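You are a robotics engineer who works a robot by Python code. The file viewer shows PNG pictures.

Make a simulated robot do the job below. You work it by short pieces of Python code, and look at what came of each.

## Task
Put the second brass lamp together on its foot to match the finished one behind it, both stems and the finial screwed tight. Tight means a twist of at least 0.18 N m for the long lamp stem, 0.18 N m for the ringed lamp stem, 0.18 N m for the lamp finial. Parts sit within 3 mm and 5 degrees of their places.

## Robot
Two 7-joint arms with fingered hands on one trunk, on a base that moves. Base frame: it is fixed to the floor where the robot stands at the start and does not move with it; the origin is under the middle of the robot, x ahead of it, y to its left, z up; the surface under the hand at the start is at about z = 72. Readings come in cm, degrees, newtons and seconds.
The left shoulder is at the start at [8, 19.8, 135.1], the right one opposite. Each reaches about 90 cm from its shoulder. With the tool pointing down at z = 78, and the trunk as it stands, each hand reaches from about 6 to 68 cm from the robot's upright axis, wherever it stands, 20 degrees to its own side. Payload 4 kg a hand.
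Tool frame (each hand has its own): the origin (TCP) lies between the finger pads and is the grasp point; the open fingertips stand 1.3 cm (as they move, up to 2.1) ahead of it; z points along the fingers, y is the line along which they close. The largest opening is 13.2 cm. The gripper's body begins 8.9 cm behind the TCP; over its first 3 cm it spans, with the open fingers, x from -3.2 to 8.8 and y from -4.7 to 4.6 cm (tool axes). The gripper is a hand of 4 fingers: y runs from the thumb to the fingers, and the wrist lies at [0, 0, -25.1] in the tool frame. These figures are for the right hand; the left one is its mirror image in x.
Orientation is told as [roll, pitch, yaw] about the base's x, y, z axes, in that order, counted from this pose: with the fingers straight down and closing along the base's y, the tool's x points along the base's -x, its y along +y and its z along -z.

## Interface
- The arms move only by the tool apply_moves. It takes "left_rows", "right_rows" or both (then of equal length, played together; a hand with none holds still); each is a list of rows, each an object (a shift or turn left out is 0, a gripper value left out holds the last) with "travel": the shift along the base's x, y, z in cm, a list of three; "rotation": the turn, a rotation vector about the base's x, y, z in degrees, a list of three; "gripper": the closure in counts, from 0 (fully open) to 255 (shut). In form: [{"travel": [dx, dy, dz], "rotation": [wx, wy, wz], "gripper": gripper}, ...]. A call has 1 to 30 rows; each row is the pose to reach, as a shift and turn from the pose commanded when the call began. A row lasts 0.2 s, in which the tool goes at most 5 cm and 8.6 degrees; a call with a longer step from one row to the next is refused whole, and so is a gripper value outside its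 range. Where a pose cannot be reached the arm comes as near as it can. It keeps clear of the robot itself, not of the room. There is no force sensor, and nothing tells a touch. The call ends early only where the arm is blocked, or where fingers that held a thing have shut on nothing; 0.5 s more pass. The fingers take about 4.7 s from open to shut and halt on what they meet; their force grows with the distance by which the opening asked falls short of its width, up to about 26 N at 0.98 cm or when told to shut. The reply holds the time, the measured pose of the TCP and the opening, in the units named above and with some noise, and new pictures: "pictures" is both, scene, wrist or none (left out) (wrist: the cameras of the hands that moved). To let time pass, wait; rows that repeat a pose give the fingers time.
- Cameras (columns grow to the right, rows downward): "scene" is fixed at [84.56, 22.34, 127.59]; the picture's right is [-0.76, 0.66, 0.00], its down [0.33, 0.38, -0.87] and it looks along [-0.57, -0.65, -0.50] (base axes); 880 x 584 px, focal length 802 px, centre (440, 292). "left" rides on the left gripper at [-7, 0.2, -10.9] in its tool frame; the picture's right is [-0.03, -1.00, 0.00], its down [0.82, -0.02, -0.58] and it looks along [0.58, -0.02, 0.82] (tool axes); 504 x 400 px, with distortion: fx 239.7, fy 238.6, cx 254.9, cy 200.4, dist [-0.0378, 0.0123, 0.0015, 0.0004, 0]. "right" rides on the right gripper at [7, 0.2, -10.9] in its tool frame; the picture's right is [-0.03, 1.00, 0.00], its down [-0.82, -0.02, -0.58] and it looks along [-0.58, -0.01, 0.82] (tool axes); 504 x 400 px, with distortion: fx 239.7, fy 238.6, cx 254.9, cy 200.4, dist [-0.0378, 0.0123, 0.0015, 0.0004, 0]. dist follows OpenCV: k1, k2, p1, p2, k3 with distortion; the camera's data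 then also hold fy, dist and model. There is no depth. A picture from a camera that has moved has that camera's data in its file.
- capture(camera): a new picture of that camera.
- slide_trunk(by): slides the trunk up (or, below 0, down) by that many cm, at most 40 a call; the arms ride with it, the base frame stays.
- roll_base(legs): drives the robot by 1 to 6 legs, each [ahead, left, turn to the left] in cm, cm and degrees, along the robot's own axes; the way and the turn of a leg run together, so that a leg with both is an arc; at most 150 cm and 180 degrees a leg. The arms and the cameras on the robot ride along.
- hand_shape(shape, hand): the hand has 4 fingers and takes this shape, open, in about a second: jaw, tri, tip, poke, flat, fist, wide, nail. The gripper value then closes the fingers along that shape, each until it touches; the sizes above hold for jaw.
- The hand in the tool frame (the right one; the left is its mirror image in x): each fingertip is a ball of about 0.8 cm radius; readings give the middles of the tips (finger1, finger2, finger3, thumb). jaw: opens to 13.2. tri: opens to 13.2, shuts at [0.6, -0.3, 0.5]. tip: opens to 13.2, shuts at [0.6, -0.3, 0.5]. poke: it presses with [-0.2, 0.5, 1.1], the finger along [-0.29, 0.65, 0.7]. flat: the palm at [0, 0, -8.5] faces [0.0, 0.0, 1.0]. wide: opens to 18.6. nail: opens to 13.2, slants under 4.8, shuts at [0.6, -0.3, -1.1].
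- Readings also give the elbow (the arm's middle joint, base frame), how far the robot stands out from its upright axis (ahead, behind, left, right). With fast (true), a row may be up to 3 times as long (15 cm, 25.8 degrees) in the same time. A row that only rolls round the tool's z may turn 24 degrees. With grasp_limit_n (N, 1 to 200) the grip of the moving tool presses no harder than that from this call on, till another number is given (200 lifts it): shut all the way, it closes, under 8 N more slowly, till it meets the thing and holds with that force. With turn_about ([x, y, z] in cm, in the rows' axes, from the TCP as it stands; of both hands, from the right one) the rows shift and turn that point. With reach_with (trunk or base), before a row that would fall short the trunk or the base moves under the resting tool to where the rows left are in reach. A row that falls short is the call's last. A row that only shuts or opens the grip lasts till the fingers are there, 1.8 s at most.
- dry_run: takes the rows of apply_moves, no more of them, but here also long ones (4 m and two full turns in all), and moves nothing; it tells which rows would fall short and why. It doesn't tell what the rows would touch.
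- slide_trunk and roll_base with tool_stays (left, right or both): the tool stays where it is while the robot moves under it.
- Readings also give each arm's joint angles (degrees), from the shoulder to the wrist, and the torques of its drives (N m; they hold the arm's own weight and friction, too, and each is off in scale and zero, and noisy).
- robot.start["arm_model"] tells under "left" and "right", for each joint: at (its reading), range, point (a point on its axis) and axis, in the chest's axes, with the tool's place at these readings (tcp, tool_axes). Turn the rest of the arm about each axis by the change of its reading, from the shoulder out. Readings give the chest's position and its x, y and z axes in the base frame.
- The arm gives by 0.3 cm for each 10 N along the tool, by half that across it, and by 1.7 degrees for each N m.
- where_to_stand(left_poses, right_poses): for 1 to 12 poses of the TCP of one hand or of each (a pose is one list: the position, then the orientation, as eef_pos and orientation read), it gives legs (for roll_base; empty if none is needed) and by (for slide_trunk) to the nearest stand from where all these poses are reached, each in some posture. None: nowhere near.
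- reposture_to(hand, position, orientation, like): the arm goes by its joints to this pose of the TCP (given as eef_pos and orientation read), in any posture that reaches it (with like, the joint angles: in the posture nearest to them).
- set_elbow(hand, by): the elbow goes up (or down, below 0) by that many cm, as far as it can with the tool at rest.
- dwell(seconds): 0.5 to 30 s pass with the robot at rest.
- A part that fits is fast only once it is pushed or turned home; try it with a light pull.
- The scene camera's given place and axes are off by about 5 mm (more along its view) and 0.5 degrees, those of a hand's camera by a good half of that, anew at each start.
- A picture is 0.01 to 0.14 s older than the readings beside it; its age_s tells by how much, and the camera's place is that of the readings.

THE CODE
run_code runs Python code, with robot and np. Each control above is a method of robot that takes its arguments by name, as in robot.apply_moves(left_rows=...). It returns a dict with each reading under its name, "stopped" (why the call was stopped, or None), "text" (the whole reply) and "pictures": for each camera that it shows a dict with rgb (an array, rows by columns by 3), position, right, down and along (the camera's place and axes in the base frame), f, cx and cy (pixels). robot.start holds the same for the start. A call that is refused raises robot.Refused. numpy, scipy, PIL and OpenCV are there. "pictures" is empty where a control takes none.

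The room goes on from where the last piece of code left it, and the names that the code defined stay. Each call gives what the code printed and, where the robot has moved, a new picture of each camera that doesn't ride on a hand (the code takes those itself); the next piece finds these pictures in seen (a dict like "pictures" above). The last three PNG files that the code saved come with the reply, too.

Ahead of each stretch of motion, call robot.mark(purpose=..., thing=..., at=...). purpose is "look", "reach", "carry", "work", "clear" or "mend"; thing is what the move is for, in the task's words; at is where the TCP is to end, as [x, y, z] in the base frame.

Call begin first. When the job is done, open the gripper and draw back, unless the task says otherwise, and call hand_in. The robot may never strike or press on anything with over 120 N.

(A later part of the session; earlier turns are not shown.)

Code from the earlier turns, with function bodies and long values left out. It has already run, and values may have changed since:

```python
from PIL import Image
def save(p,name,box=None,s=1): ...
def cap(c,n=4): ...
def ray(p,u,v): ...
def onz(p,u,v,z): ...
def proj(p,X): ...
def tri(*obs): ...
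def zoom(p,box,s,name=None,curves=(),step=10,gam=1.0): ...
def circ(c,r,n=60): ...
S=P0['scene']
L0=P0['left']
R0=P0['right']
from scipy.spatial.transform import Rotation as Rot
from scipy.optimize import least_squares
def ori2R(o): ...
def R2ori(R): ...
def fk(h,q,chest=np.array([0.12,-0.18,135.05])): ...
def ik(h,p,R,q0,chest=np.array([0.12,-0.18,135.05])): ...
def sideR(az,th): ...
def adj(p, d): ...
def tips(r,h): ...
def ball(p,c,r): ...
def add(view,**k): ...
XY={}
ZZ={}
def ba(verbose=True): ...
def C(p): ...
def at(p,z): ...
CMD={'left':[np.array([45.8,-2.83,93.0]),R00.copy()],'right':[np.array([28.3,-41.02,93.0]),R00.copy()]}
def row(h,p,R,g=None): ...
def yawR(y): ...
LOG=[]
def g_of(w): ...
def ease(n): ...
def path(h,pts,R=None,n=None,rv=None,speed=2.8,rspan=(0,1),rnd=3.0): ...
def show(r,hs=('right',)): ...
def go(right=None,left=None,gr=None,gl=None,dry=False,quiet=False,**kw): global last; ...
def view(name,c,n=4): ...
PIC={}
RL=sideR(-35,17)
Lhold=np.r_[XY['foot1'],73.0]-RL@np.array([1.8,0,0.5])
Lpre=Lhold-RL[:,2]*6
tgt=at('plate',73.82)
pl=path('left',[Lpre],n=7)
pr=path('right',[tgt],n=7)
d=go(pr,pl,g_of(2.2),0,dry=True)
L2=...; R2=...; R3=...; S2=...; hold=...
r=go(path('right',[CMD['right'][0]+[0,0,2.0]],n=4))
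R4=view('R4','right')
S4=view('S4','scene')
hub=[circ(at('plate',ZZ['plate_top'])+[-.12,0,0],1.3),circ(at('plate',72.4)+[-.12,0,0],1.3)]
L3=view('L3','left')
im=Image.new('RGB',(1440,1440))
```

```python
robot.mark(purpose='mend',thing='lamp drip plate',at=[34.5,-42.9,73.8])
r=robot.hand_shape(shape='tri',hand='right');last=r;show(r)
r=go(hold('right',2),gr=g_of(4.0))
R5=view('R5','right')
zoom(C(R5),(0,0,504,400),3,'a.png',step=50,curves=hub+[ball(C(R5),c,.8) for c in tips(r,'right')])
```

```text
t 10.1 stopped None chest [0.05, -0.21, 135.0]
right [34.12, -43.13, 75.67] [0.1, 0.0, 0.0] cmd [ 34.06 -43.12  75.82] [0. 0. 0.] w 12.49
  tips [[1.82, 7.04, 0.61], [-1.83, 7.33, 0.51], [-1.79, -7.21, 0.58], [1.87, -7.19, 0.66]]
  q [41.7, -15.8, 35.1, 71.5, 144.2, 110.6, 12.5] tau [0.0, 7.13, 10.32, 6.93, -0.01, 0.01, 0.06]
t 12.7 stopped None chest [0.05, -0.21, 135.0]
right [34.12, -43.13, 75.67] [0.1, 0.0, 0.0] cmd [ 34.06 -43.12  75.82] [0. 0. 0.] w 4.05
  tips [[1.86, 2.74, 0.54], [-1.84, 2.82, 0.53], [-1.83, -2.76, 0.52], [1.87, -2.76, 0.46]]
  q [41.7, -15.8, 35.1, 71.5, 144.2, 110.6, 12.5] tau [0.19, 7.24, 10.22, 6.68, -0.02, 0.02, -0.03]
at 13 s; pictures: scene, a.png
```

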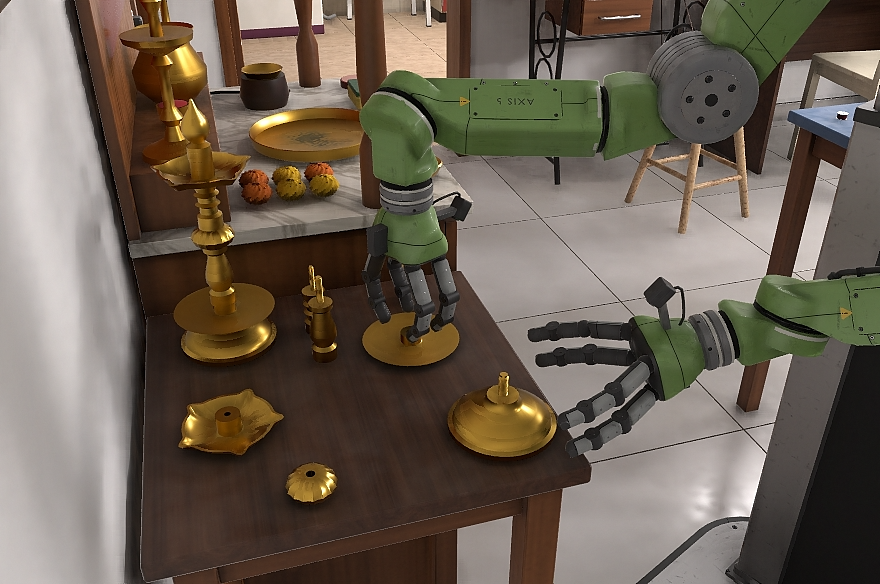

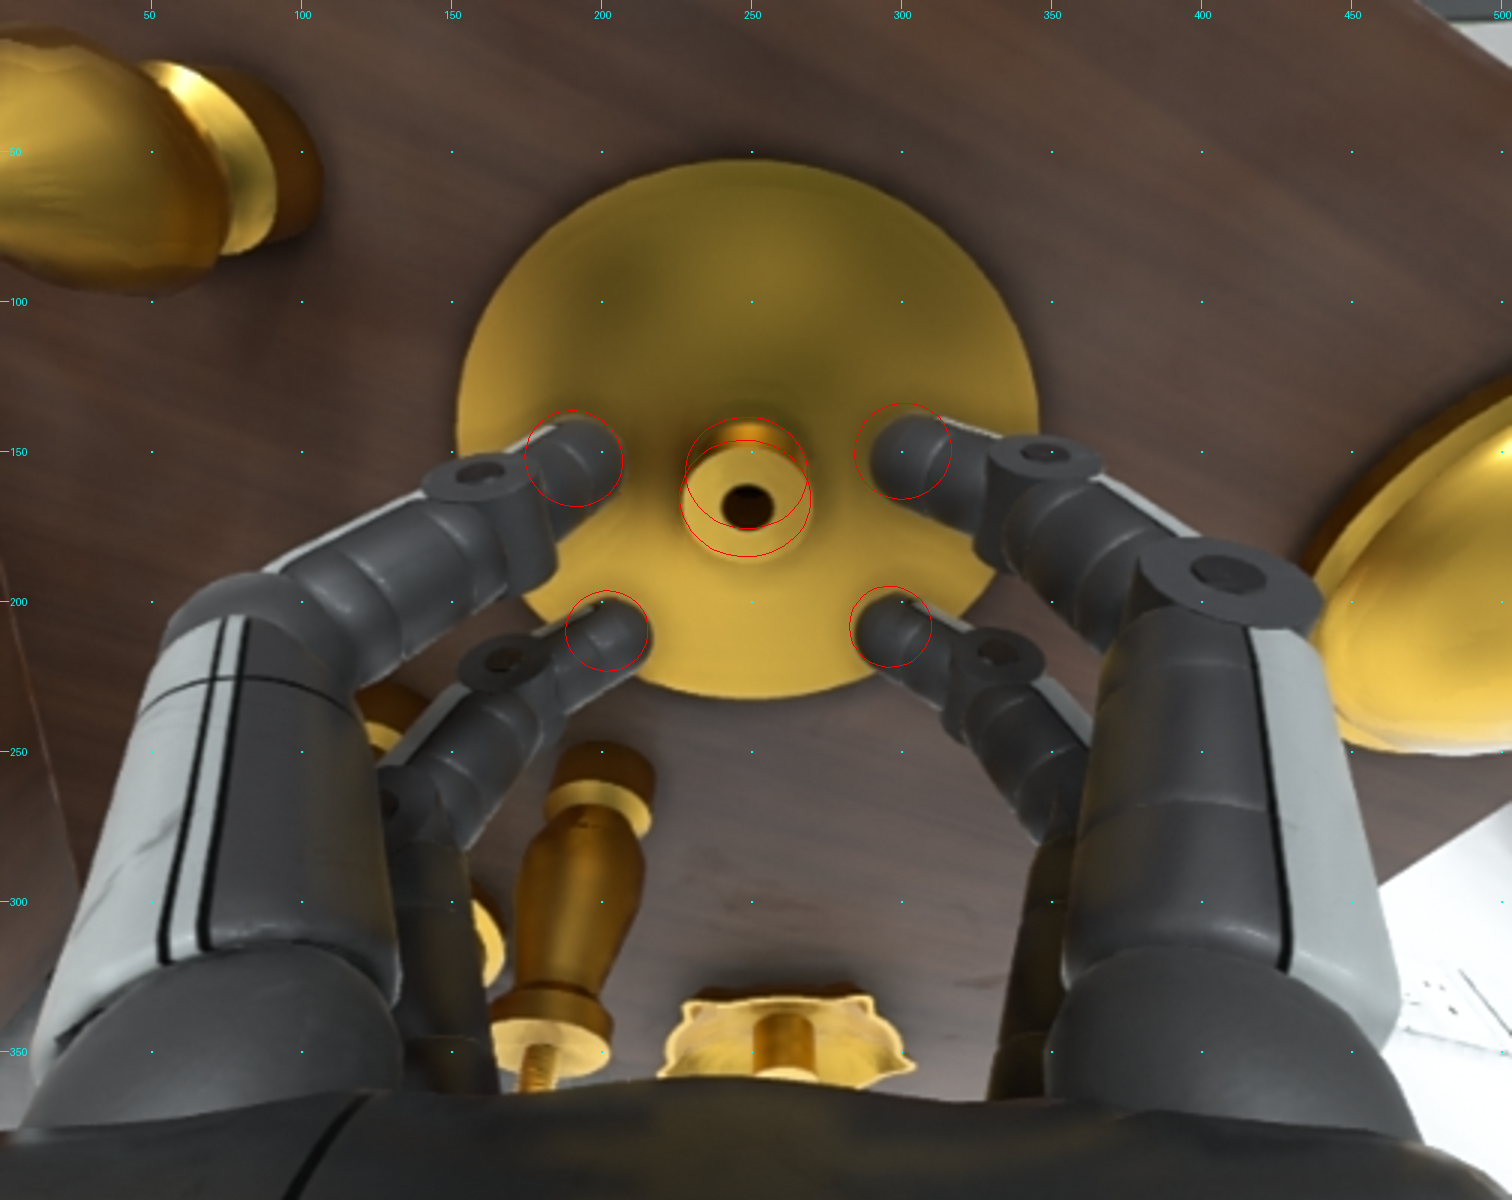

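```python
R0['read']=robot.start;L0['read']=robot.start;PIC['R0']=R0;PIC['L0']=L0
for n,p in PIC.items():
    if p['cam']=='scene': continue
    h=p['cam'];r=p['read'];R=ori2R(r[h+'_orientation'])
    print(n,R.T@(p['position']-r[h+'_eef_pos']),np.round(R.T@p['right'],4).tolist(),np.round(R.T@p['along'],4).tolist(),p['position'])
print(onz(C(R5),248.3,168.6,73.6),onz(C(R2),249,187.1,73.6),onz(C(R3),249.3,186.9,73.6),onz(C(S4),410.7,331.4,73.6),onz(C(S),409.6,331.4,73.6))
```

```text
R1 [  6.87   0.11 -10.74] [-0.0244, 0.9997, 0.0009] [-0.5774, -0.0148, 0.8163] [ 27.08 -43.03  89.84]
L1 [ -6.89   0.12 -10.85] [-0.0266, -0.9996, 0.0016] [0.5762, -0.014, 0.8171] [ 30.62 -16.63  87.2 ]
R2 [  6.87   0.14 -10.67] [-0.0262, 0.9997, -0.0014] [-0.5783, -0.0141, 0.8158] [ 27.05 -42.97  84.56]
R3 [  6.86   0.14 -10.67] [-0.026, 0.9997, -0.0017] [-0.578, -0.0137, 0.816] [ 27.06 -42.97  84.51]
L2 [ -6.9    0.26 -10.92] [-0.0244, -0.9997, 0.0015] [0.5768, -0.0129, 0.8168] [ 25.08 -16.15  86.49]
R4 [  6.81   0.24 -10.82] [-0.0255, 0.9997, -0.0008] [-0.5774, -0.0142, 0.8163] [ 27.31 -42.91  86.51]
L3 [ -6.92   0.26 -10.91] [-0.0244, -0.9998, 0.0015] [0.5781, -0.0129, 0.8159] [ 25.07 -16.14  86.5 ]
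R5 [  6.81   0.24 -10.83] [-0.0255, 0.9997, -0.0012] [-0.5771, -0.0138, 0.8165] [ 27.31 -42.91  86.5 ]
R0 [  6.86   0.13 -10.73] [-0.0249, 0.9997, -0.0007] [-0.5776, -0.0138, 0.8162] [ 21.44 -40.89 103.7 ]
L0 [ -6.86   0.11 -10.68] [-0.0258, -0.9996, -0.0023] [0.5762, -0.0167, 0.8171] [ 52.73  -2.75 103.71]
[ 34.07 -43.1   73.6 ] [ 33.93 -43.09  73.6 ] [ 33.89 -43.07  73.6 ] [ 33.99 -43.03  73.6 ] [ 34.09 -43.12  73.6 ]
at 13 s; pictures: none, as the robot has not moved
```

```python
tgt=np.array([33.97+1.82,-43.06,73.88])
robot.mark(purpose='mend',thing='lamp drip plate',at=list(map(float,tgt)))
r=go(path('right',[tgt],n=4),gr=g_of(3.4))
R6=view('R6','right')
r=go(hold('right'),gr=255,grasp_limit_n=200)
R7=view('R7','right')
if r['right_gripper_width']>0.8 or abs(r['right_fingertips'][0][1])>1.5:
    robot.mark(purpose='carry',thing='lamp drip plate',at=list(map(float,at('foot1',78.0)+[1.8,0,0])))
    r=go(path('right',[CMD['right'][0]+[0,0,2.0]],n=4))
R8=view('R8','right');S8=view('S8','scene');L8=view('L8','left')
im=Image.new('RGB',(1800,1380))
for i,p in enumerate([R6,R7,R8]): im.paste(zoom(C(p),(100,20,400,250),3,step=50),(900*(i%2),690*(i//2)))
im.paste(zoom(L8,(324,30,504,168),5),(900,690));im.save('a.png')
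zoom(S8,(340,260,480,380),6,'b.png')
```

```text
t 13.8 stopped None chest [0.06, -0.22, 135.0]
right [36.02, -43.02, 74.06] [0.1, 0.1, 0.0] cmd [ 35.79 -43.06  73.88] [0. 0. 0.] w 3.32
  tips [[1.78, 2.47, 0.51], [-1.78, 2.46, 0.46], [-1.79, -2.54, 0.53], [1.89, -2.42, 0.59]]
  q [39.7, -11.3, 31.6, 67.5, 146.3, 106.4, 16.6] tau [0.2, 7.46, 10.37, 6.8, 0.11, 0.0, 0.0]
t 15.9 stopped None chest [0.08, -0.25, 134.99]
right [35.96, -42.97, 73.92] [0.2, -0.1, 0.1] cmd [ 35.79 -43.06  73.88] [0. 0. 0.] w 1.38
  tips [[1.83, 1.49, 0.56], [-1.88, 0.52, 0.38], [-1.81, -0.47, 0.37], [1.87, -1.77, 0.49]]
  q [39.8, -11.5, 31.5, 67.6, 146.4, 106.2, 16.6] tau [0.28, 8.35, 11.05, 7.6, 0.05, 0.07, -0.02]
t 17.1 stopped None chest [0.09, -0.25, 134.99]
right [35.9, -42.98, 76.03] [0.1, -0.2, 0.1] cmd [ 35.79 -43.06  75.88] [0. 0. 0.] w 1.38
  tips [[1.83, 1.49, 0.56], [-1.88, 0.52, 0.38], [-1.81, -0.47, 0.37], [1.87, -1.77, 0.49]]
  q [39.8, -13.2, 34.3, 69.7, 144.3, 110.6, 14.4] tau [-0.14, 9.01, 11.54, 7.26, -0.09, 0.04, -0.04]
at 17 s; pictures: scene, a.png, b.png
```

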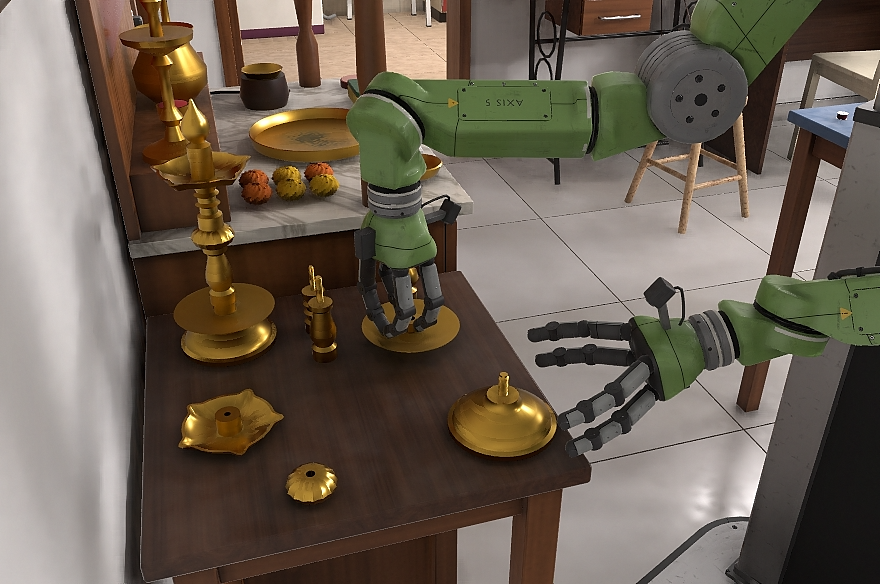

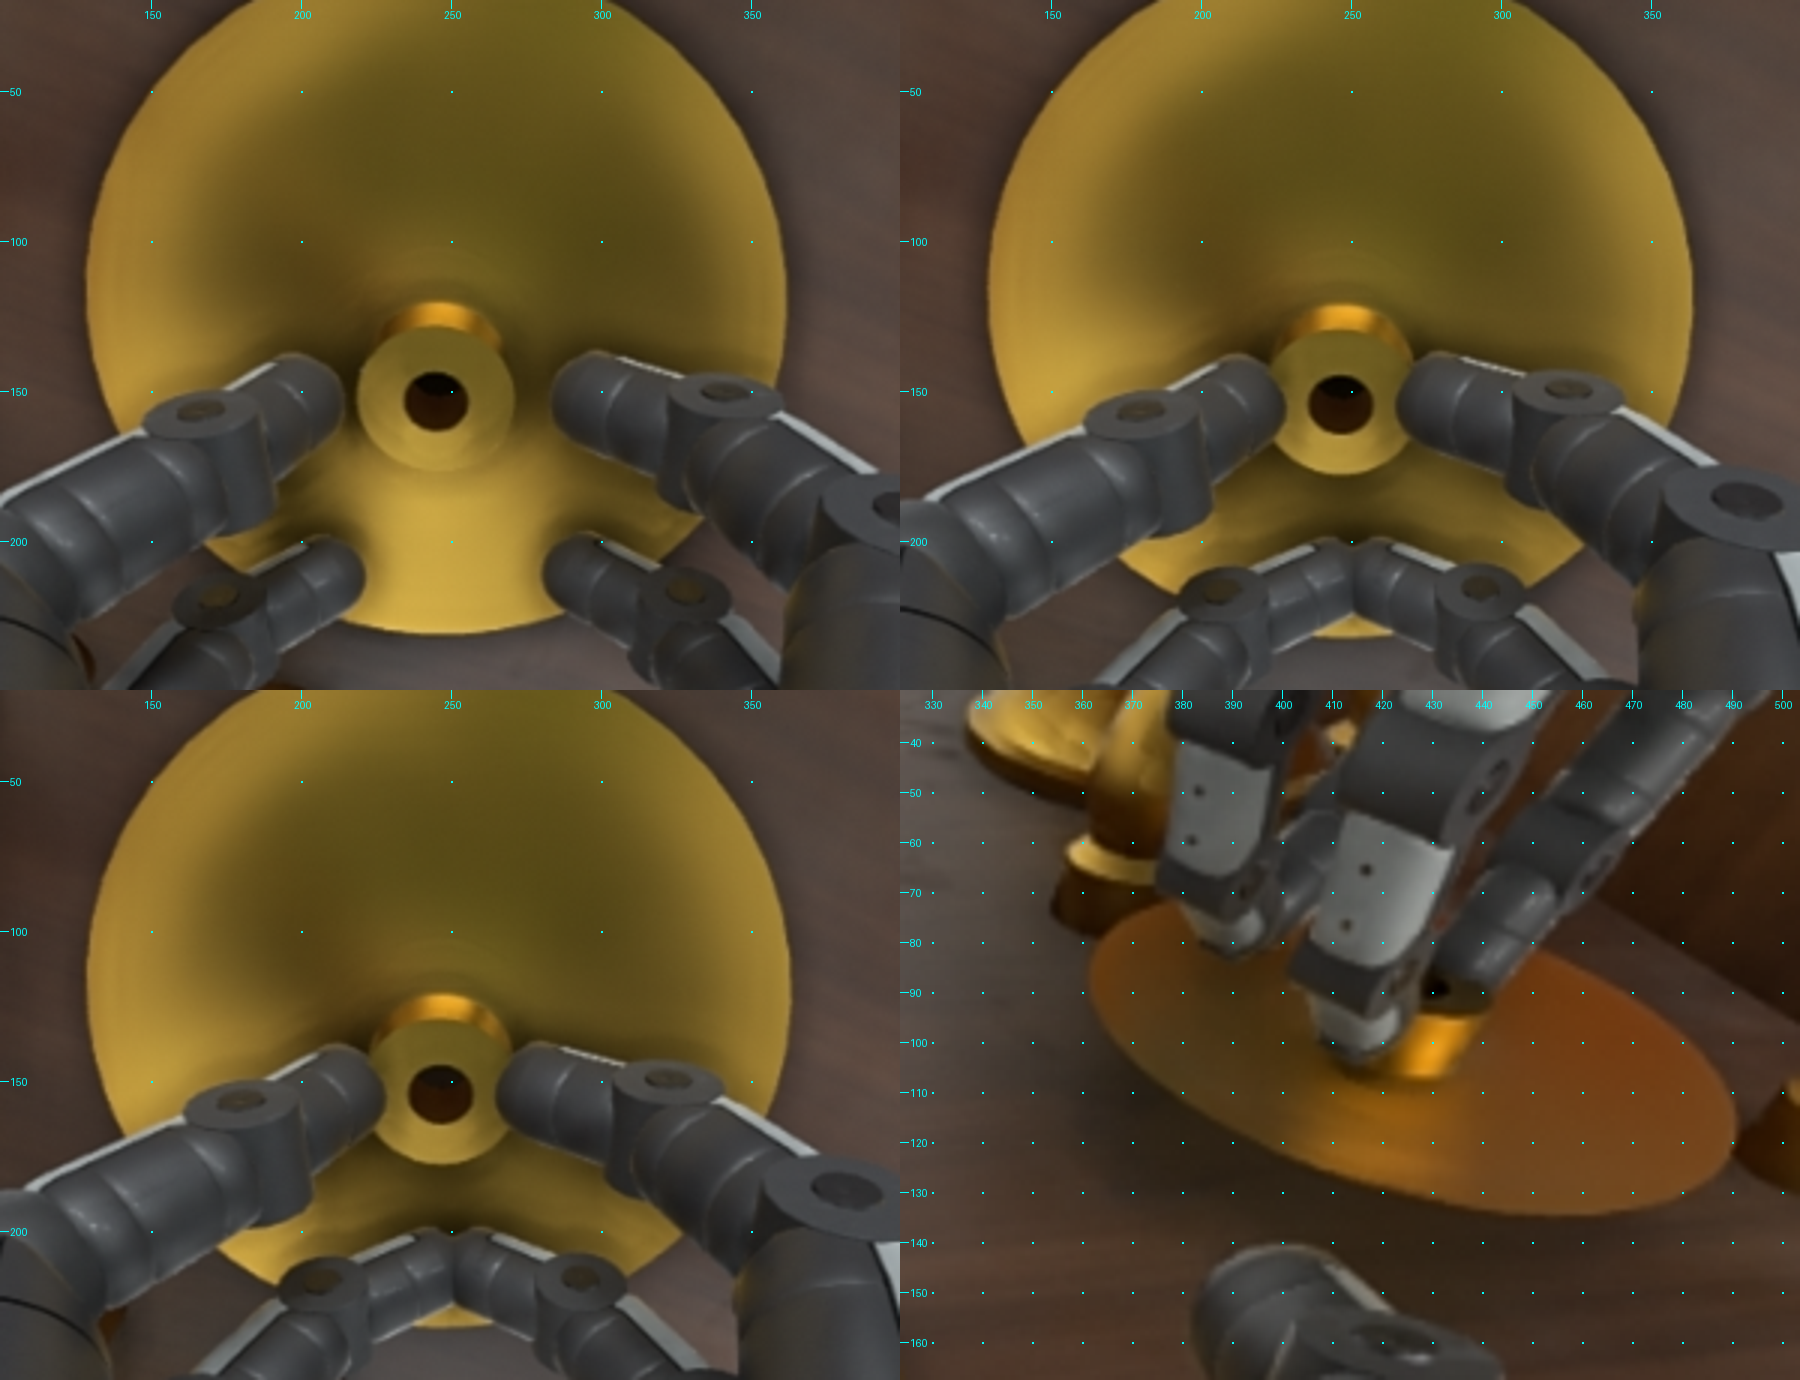

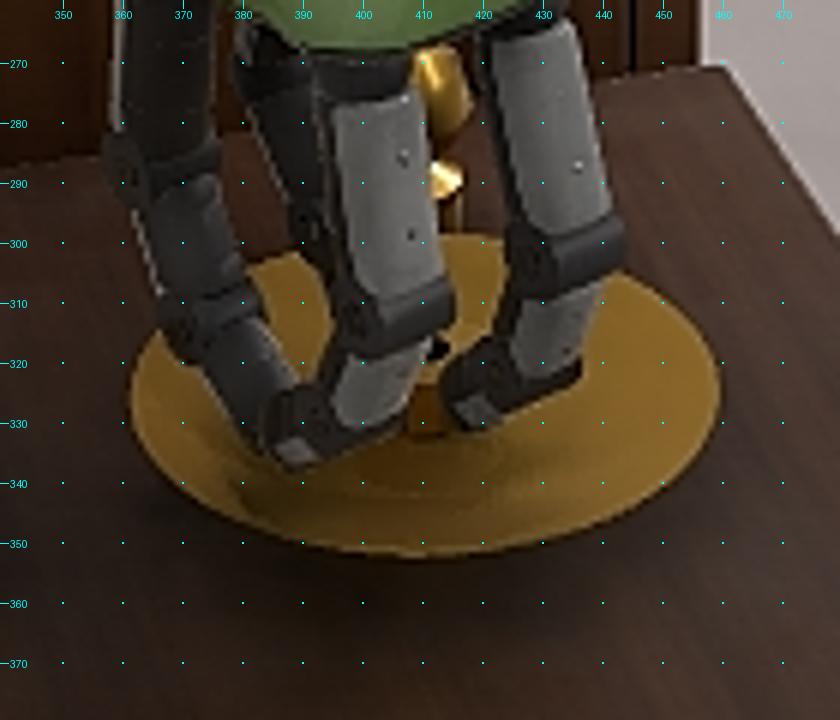

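```python
from scipy.ndimage import map_coordinates, gaussian_filter
def circ3(c,r,t,tilt=(0,0)):
    x,y=r*np.cos(t),r*np.sin(t);P=np.stack([x,y,0*t],1)
    return np.array(c)+Rot.from_rotvec([tilt[0],tilt[1],0],degrees=True).apply(P)
def edges(p,c,r,tilt=(0,0),w=3,sign=-1,thr=3,n=120,arcs=None,ch='gold',dark=None):
    """subpixel edge points near a projected circle; sign -1: brighter inside"""
    I=p['rgb'].astype(float);Y=I@[.5,.5,0] if ch=='lum' else I@[.6,.4,-1]
    t=np.linspace(0,2*np.pi,n,endpoint=False)
    if arcs: t=np.array([a for a in t if any((np.degrees(a)-lo)%360<=hi-lo for lo,hi in arcs)])
    a=proj(p,circ3(c,r,t,tilt));b=proj(p,circ3(c,r,t+1e-3,tilt));d=b-a;nn=np.stack([d[:,1],-d[:,0]],1);nn/=np.linalg.norm(nn,axis=1)[:,None]
    nn*=np.sign(((a-proj(p,c))*nn).sum(1))[:,None];tt=np.stack([-nn[:,1],nn[:,0]],1)
    s=np.arange(-w-1,w+1.01,.1);out=[]
    for q,m,k in zip(a,nn,tt):
        if not(w+2<q[0]<Y.shape[1]-w-2 and w+2<q[1]<Y.shape[0]-w-2): continue
        pr=np.mean([map_coordinates(Y,(q+np.outer(s,m)+j*k).T[::-1],order=1) for j in(-.7,0,.7)],0)
        g=np.gradient(gaussian_filter(pr,5),.1);g=np.abs(g) if sign==0 else g*sign
        i=10+np.argmax(g[10:-10])
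        if g[i]>thr and 10<i<len(s)-11: out.append(q+s[i]*m)
    return np.array(out).reshape(-1,2)
def cres(p,pts,c,r,tilt=(0,0)):
    t=np.linspace(0,2*np.pi,721);a=proj(p,circ3(c,r,t,tilt));i=np.argmin(((pts[:,None]-a[None,:-1])**2).sum(2),1)
    d=a[i+1]-a[i];d/=np.linalg.norm(d,axis=1)[:,None];e=pts-a[i];return e[:,0]*d[:,1]-e[:,1]*d[:,0]
def fitc(ps,c,r,free='xyr',tilt=(0,0),ws=(4,2,1.5),pr=True,**kw):
    x=np.r_[c,r,tilt].astype(float);idx=['xyzrab'.index(k) for k in free]
    for w in ws:
        E=[edges(p,x[:3],x[3],x[4:],w=w,**kw) for p in ps]
        def f(v):
            y=x.copy();y[idx]=v;return np.concatenate([cres(p,e,y[:3],y[3],y[4:]) for p,e in zip(ps,E) if len(e)])
        s=least_squares(f,x[idx],loss='cauchy',f_scale=w/5,diff_step=None,jac='3-point');x[idx]=s.x
    if pr: print(np.round(x,3).tolist(),[len(e) for e in E],'med',round(float(np.median(np.abs(s.fun))),2))
    return x
print('foot top L');f1=fitc([C(L8)],at('foot1',76.13),1.7,ch='lum',sign=0)
print('foot top L+S');f2=fitc([C(L8),C(S8)],at('foot1',76.13),1.7,'xyzr',ch='lum',sign=0,ws=(2,1.5))
print('tip L');f3=fitc([C(L8)],at('foot1',78.75),.4,ch='lum',ws=(2,1.5))
print('rim');f4=fitc([C(L8),C(S8)],at('foot1',72.72),5.8,'xyzr',ch='lum',ws=(2,1.5))
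print('plate');f5=fitc([C(L8),C(S8)],[33.97,-43.05,74.75],6,'xyzrab')
print('plate R');f6=fitc([C(R8)],[33.97,-43.05,74.75],f5[3],'xyz')
```

```text
foot top L
[36.704, -24.498, 76.13, 1.734, 0.0, 0.0] [113] med 0.1
foot top L+S
[36.63, -24.439, 76.191, 1.722, 0.0, 0.0] [113, 115] med 0.19
tip L
[36.721, -24.53, 78.75, 0.409, 0.0, 0.0] [120] med 0.06
rim
[36.625, -24.39, 72.772, 5.842, 0.0, 0.0] [87, 102] med 0.25
plate
[33.938, -43.134, 74.657, 6.03, -0.422, -0.234] [97, 96] med 0.18
plate R
[34.004, -43.054, 74.715, 6.03, 0.0, 0.0] [84] med 0.22
at 17 s; pictures: none, as the robot has not moved
```

```python
tgt=np.array([38.47,-24.38,81.3])
robot.mark(purpose='carry',thing='lamp drip plate',at=[38.47,-24.38,78.1])
pr=path('right',[CMD['right'][0]*[1,1,0]+[0,0,83],tgt+[0,0,1.7],tgt],speed=2.6)
d=go(pr,dry=True)
if 'every row' in d['text']:
    r=go(pr)
    R9=view('R9','right');S9=view('S9','scene');L9=view('L9','left')
    print('plate');f5=fitc([C(L9),C(S9)],[36.63,-24.44,80.1],6.03,'xyzrab')
    print('plate R');f6=fitc([C(R9)],[36.63,-24.44,80.1],6.03,'xyz')
    zoom(C(L9),(100,0,400,250),4,'a.png',step=50,curves=[circ3(f5[:3],f5[3],np.linspace(0,6.3,80),f5[4:]),circ(f2[:3],f2[3]),circ(f4[:3],f4[3])])
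    zoom(C(S9),(430,300,590,470),6,'b.png',curves=[circ3(f5[:3],f5[3],np.linspace(0,6.3,80),f5[4:]),circ(f4[:3],f4[3])])
    zoom(C(R9),(100,20,400,250),4,'c.png',step=50)
```

```text
14 every row is in reach
right fingertips at the last pose, as now bent (base frame): [[36.7, -22.8, 80.9], [40.3, -23.8, 81.0], [40.3, -24.8, 81.0], [36.6, -26.1, 80.9]]
t 20.2 stopped None chest [0.09, -0.2, 134.99]
right [38.41, -24.32, 81.37] [0.1, -0.1, 0.1] cmd [ 38.47 -24.38  81.3 ] [0. 0. 0.] w 1.38
  tips [[1.83, 1.49, 0.56], [-1.88, 0.52, 0.38], [-1.81, -0.47, 0.37], [1.87, -1.77, 0.49]]
  q [8.4, -26.1, 39.6, 87.1, 136.0, 125.4, 37.5] tau [0.38, 5.84, 10.94, 8.37, 0.03, -0.03, 0.02]
plate
[36.573, -24.505, 80.148, 6.049, -0.47, -0.4] [91, 85] med 0.13
plate R
[36.548, -24.401, 80.157, 6.03, 0.0, 0.0] [83] med 0.18
at 20 s; pictures: scene, a.png, b.png, c.png
```

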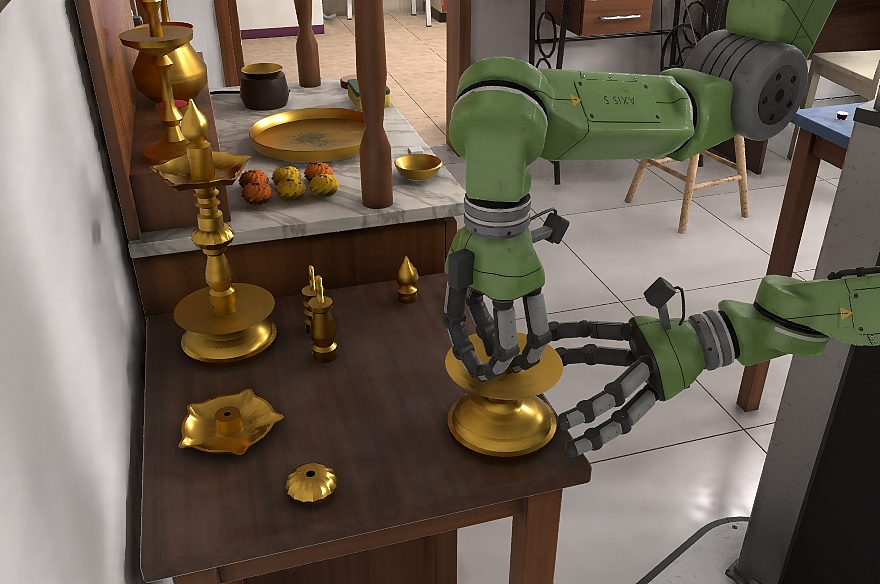

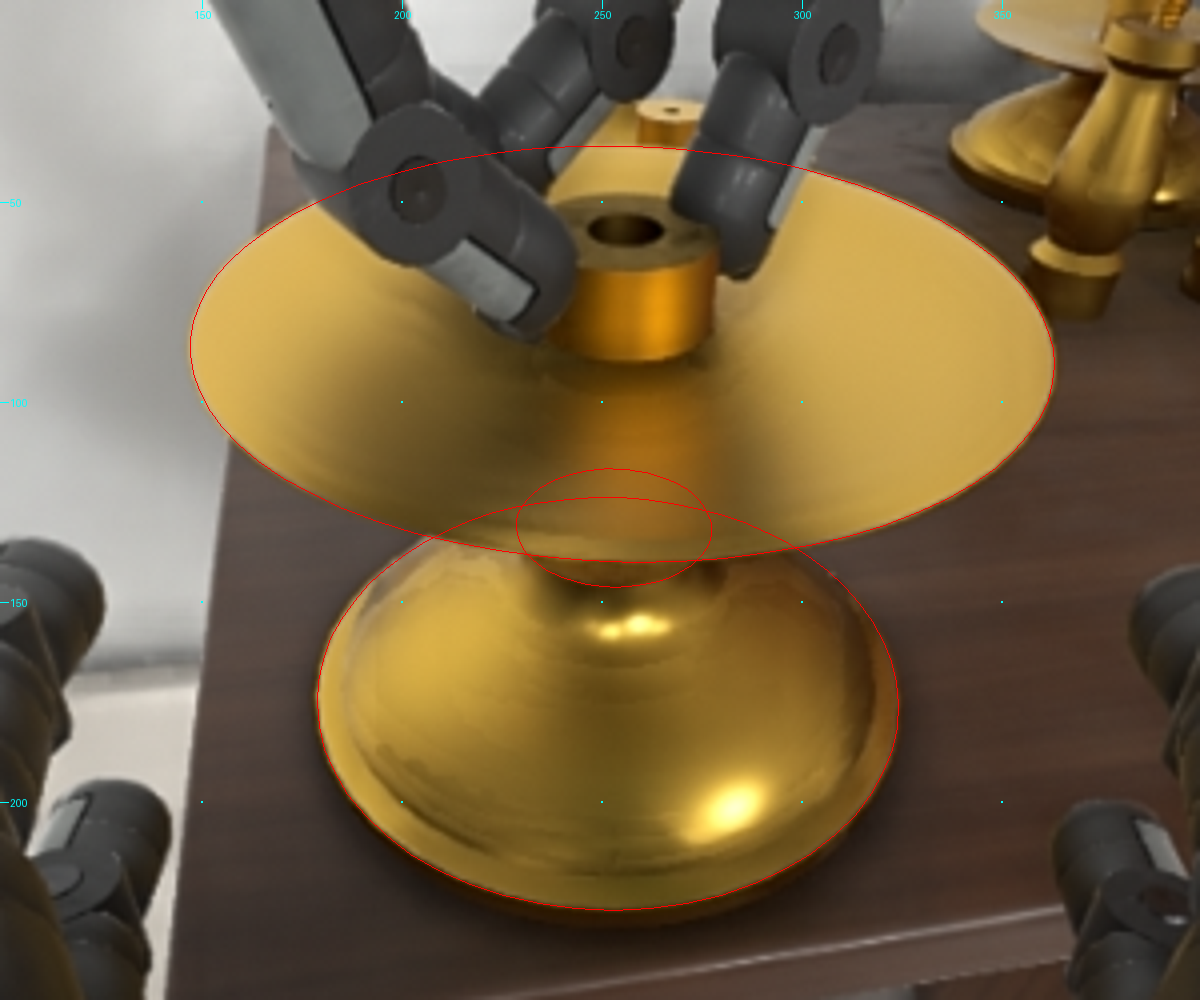

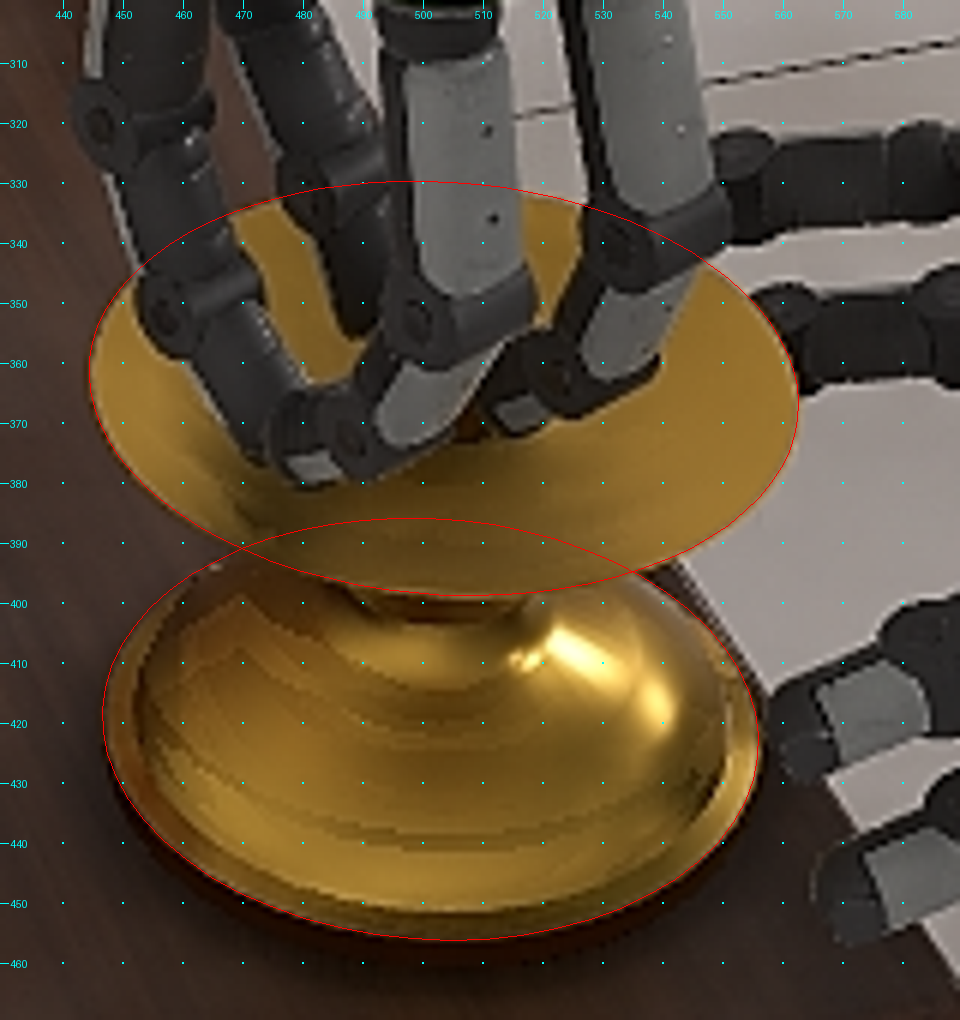

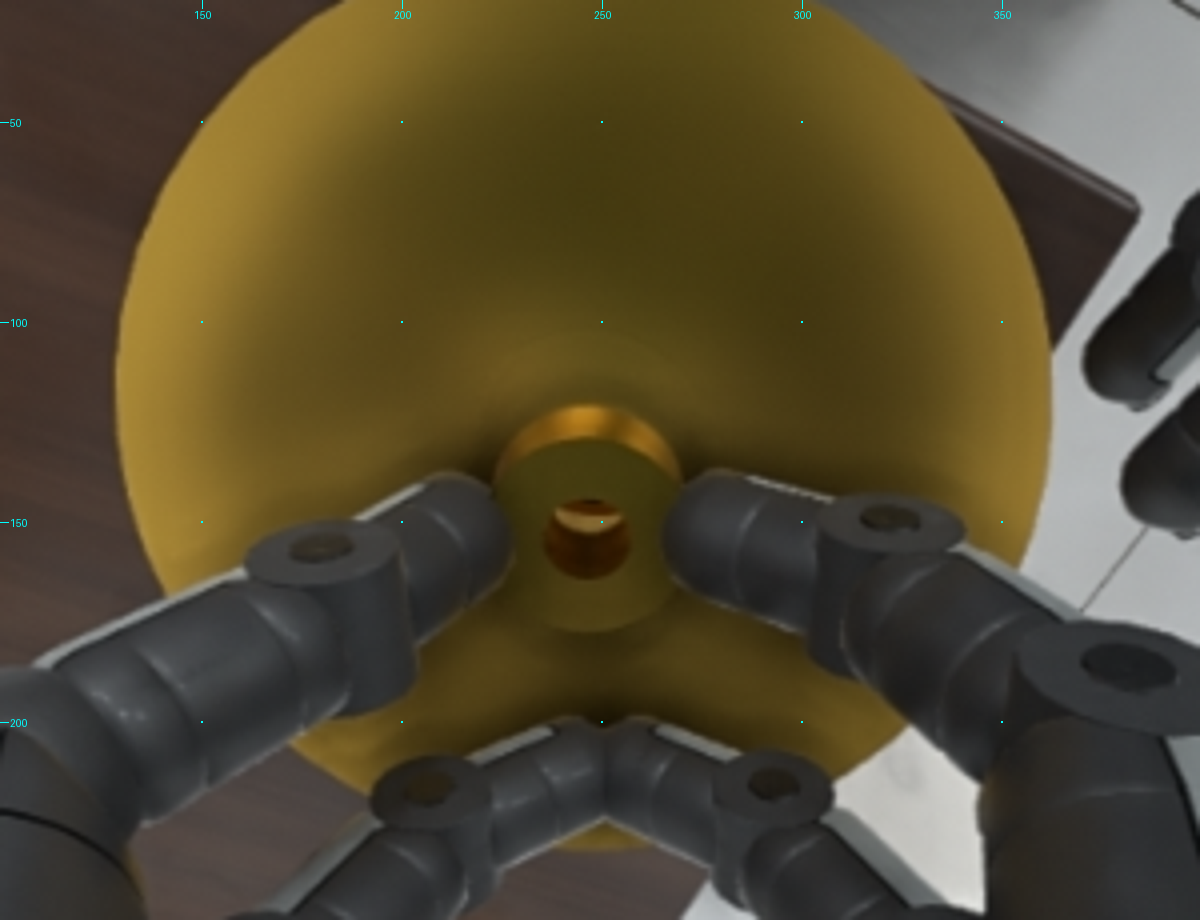

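```python
r=go(path('right',[CMD['right'][0]+[.06,.02,-.4],CMD['right'][0]+[.06,.02,-1.3]],n=4))
R10=view('R10','right');S10=view('S10','scene');L10=view('L10','left')
f=fitc([C(L10),C(S10)],[36.63,-24.47,78.85],6.04,'xyzab',ws=(6,3,1.5))
if f[2]<79.05 and np.abs(f[4:]).max()<2:
    r=go(path('right',[CMD['right'][0]+[0,0,-(f[2]-76.85)]],n=5))
    R10=view('R10','right');S10=view('S10','scene');L10=view('L10','left')
    f=fitc([C(L10),C(S10)],[36.63,-24.47,76.9],6.04,'xyzab',ws=(6,3,1.5))
zoom(C(L10),(100,0,400,250),4,'a.png',step=50,curves=[circ3(f[:3],f[3],np.linspace(0,6.3,80),f[4:]),circ(f4[:3],f4[3])])
zoom(C(R10),(100,20,400,250),3,'c.png',step=50)
```

```text
t 21.3 stopped None chest [0.07, -0.18, 134.99]
right [38.62, -24.24, 80.17] [0.1, -0.1, 0.1] cmd [ 38.53 -24.36  80.  ] [0. 0. 0.] w 1.38
  tips [[1.83, 1.49, 0.56], [-1.88, 0.52, 0.38], [-1.81, -0.47, 0.37], [1.87, -1.77, 0.49]]
  q [8.3, -24.9, 37.5, 86.2, 137.8, 122.4, 39.4] tau [-0.06, 5.98, 11.03, 7.93, 0.0, -0.09, 0.03]
[36.675, -24.409, 78.903, 6.04, -0.491, 0.264] [85, 70] med 0.15
t 22.5 stopped None chest [0.07, -0.18, 135.0]
right [38.57, -24.14, 78.1] [0.1, -0.1, 0.1] cmd [ 38.53 -24.36  77.95] [0. 0. 0.] w 1.38
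  tips [[1.83, 1.49, 0.56], [-1.88, 0.52, 0.38], [-1.81, -0.47, 0.37], [1.87, -1.77, 0.49]]
  q [8.3, -23.4, 34.4, 84.7, 140.4, 117.8, 42.0] tau [0.39, 6.72, 9.82, 7.09, 0.16, -0.23, 0.02]
[36.691, -24.406, 76.905, 6.04, -0.412, -0.289] [81, 82] med 0.24
at 23 s; pictures: scene, a.png, c.png
```

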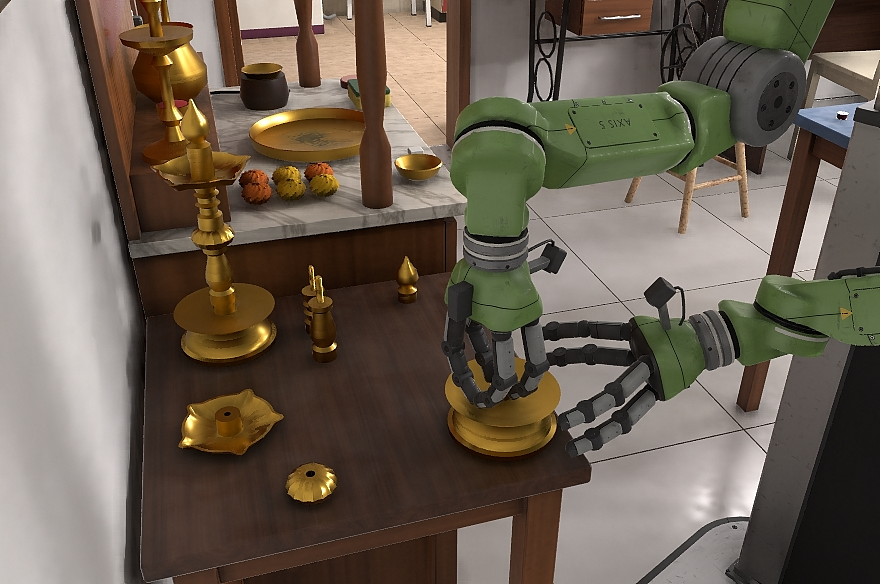

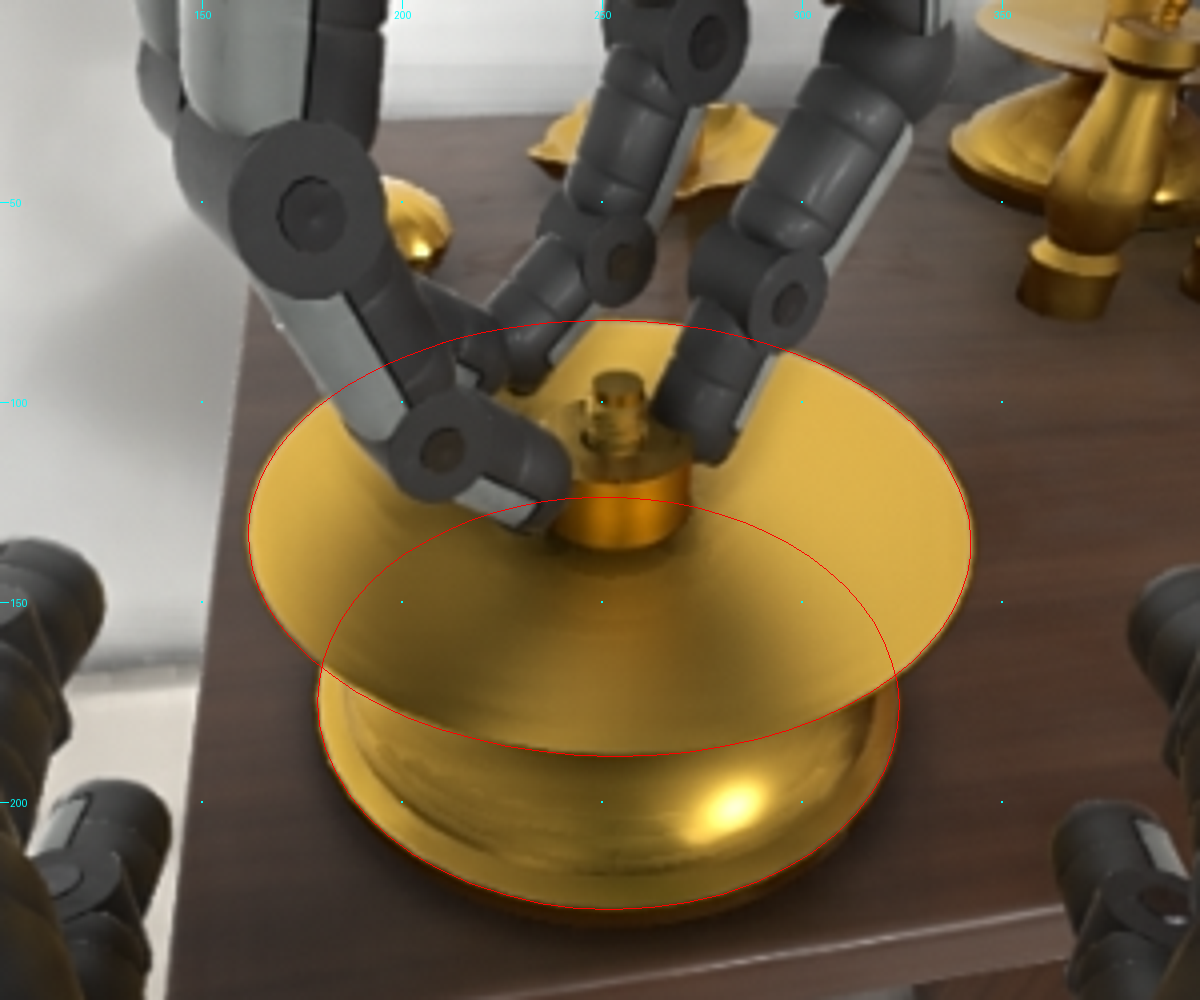

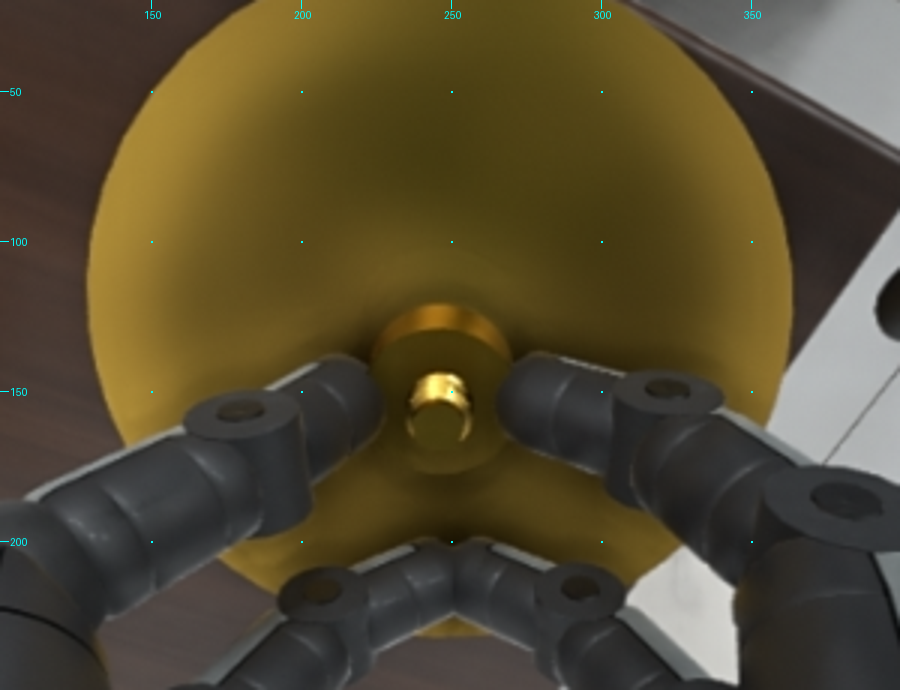

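```python
robot.mark(purpose='clear',thing='lamp drip plate',at=[38.5,-24.4,85])
r=go(hold('right'),gr=g_of(3.1),quiet=True)
F=np.array([36.63,-24.41])
Lhold=np.r_[F,72.93]-RL@np.array([1.8,0,0.5])
tgt=at('long',85.3)
robot.mark(purpose='reach',thing='long lamp stem',at=list(map(float,at('long',75.9))))
pr=path('right',[CMD['right'][0]*[1,1,0]+[0,0,87],at('long',87),tgt],yawR(66),rspan=(.15,.92),speed=2.8)
pl=path('left',[Lhold+[0,0,.8]-np.r_[RL[:2,2],0]*1.0,Lhold],n=len(pr))
d=go(pr,pl,dry=True)
if 'every row' in d['text']:
    r=go(pr,pl)
    R11=view('R11','right');S11=view('S11','scene');L11=view('L11','left')
    f=fitc([C(L11),C(S11)],[36.63,-24.47,76.9],6.04,'xyzab',ws=(6,3,1.5))
    fl=fitc([C(R11)],at('long',79.65),1.45,'xyr',ws=(4,2,1.5),ch='lum',sign=0)
    zoom(C(L11),(0,0,504,400),3,'a.png',step=50,curves=[circ(f4[:3],f4[3])]+[ball(C(L11),c,.8) for c in tips(r,'left')])
    zoom(C(R11),(0,0,504,400),3,'b.png',step=50,curves=[circ(fl[:3],fl[3]),circ(at('ring',77.8),1.4)])
    zoom(C(S11),(430,290,650,470),5,'c.png')
```

```text
16 every row is in reach
left fingertips at the last pose, as now bent (base frame): [[41.7, -18.9, 76.4], [40.8, -18.3, 73.0], [32.3, -30.4, 73.0], [33.2, -31.0, 76.4]]
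right fingertips at the last pose, as now bent (base frame): [[40.8, -48.3, 84.9], [42.4, -45.1, 84.9], [46.6, -46.9, 84.9], [45.2, -50.4, 84.8]]
t 27.7 stopped None chest [0.2, -0.25, 135.06]
right [43.76, -47.67, 85.2] [0.0, -0.2, 65.8] cmd [ 43.69 -47.69  85.3 ] [ 0.  0. 66.] w 2.98
  tips [[1.76, 2.42, 0.56], [-1.85, 2.41, 0.62], [-1.87, -2.44, 0.66], [1.82, -2.3, 0.57]]
  q [38.0, -1.8, 50.1, 49.9, 138.4, 121.6, -55.6] tau [-0.09, 11.48, 12.66, 7.2, 0.04, -0.11, 0.03]
left [36.57, -24.39, 74.78] [-0.4, -72.9, -34.4] cmd [ 36.67 -24.44  74.8 ] [  0. -73. -35.] w 13.15
  tips [[-1.81, 7.48, 0.41], [1.82, 7.44, 0.45], [1.75, -7.44, 0.52], [-1.86, -7.38, 0.59]]
  q [-73.8, 15.3, -15.1, 56.2, 62.5, 44.9, 21.6] tau [-0.49, 9.63, 4.54, 5.51, -0.53, 0.3, -0.1]
[36.723, -24.468, 76.858, 6.04, 0.247, -0.234] [120, 99] med 0.18
[43.582, -47.666, 79.65, 1.404, 0.0, 0.0] [120] med 0.09
at 28 s; pictures: scene, a.png, b.png, c.png
```

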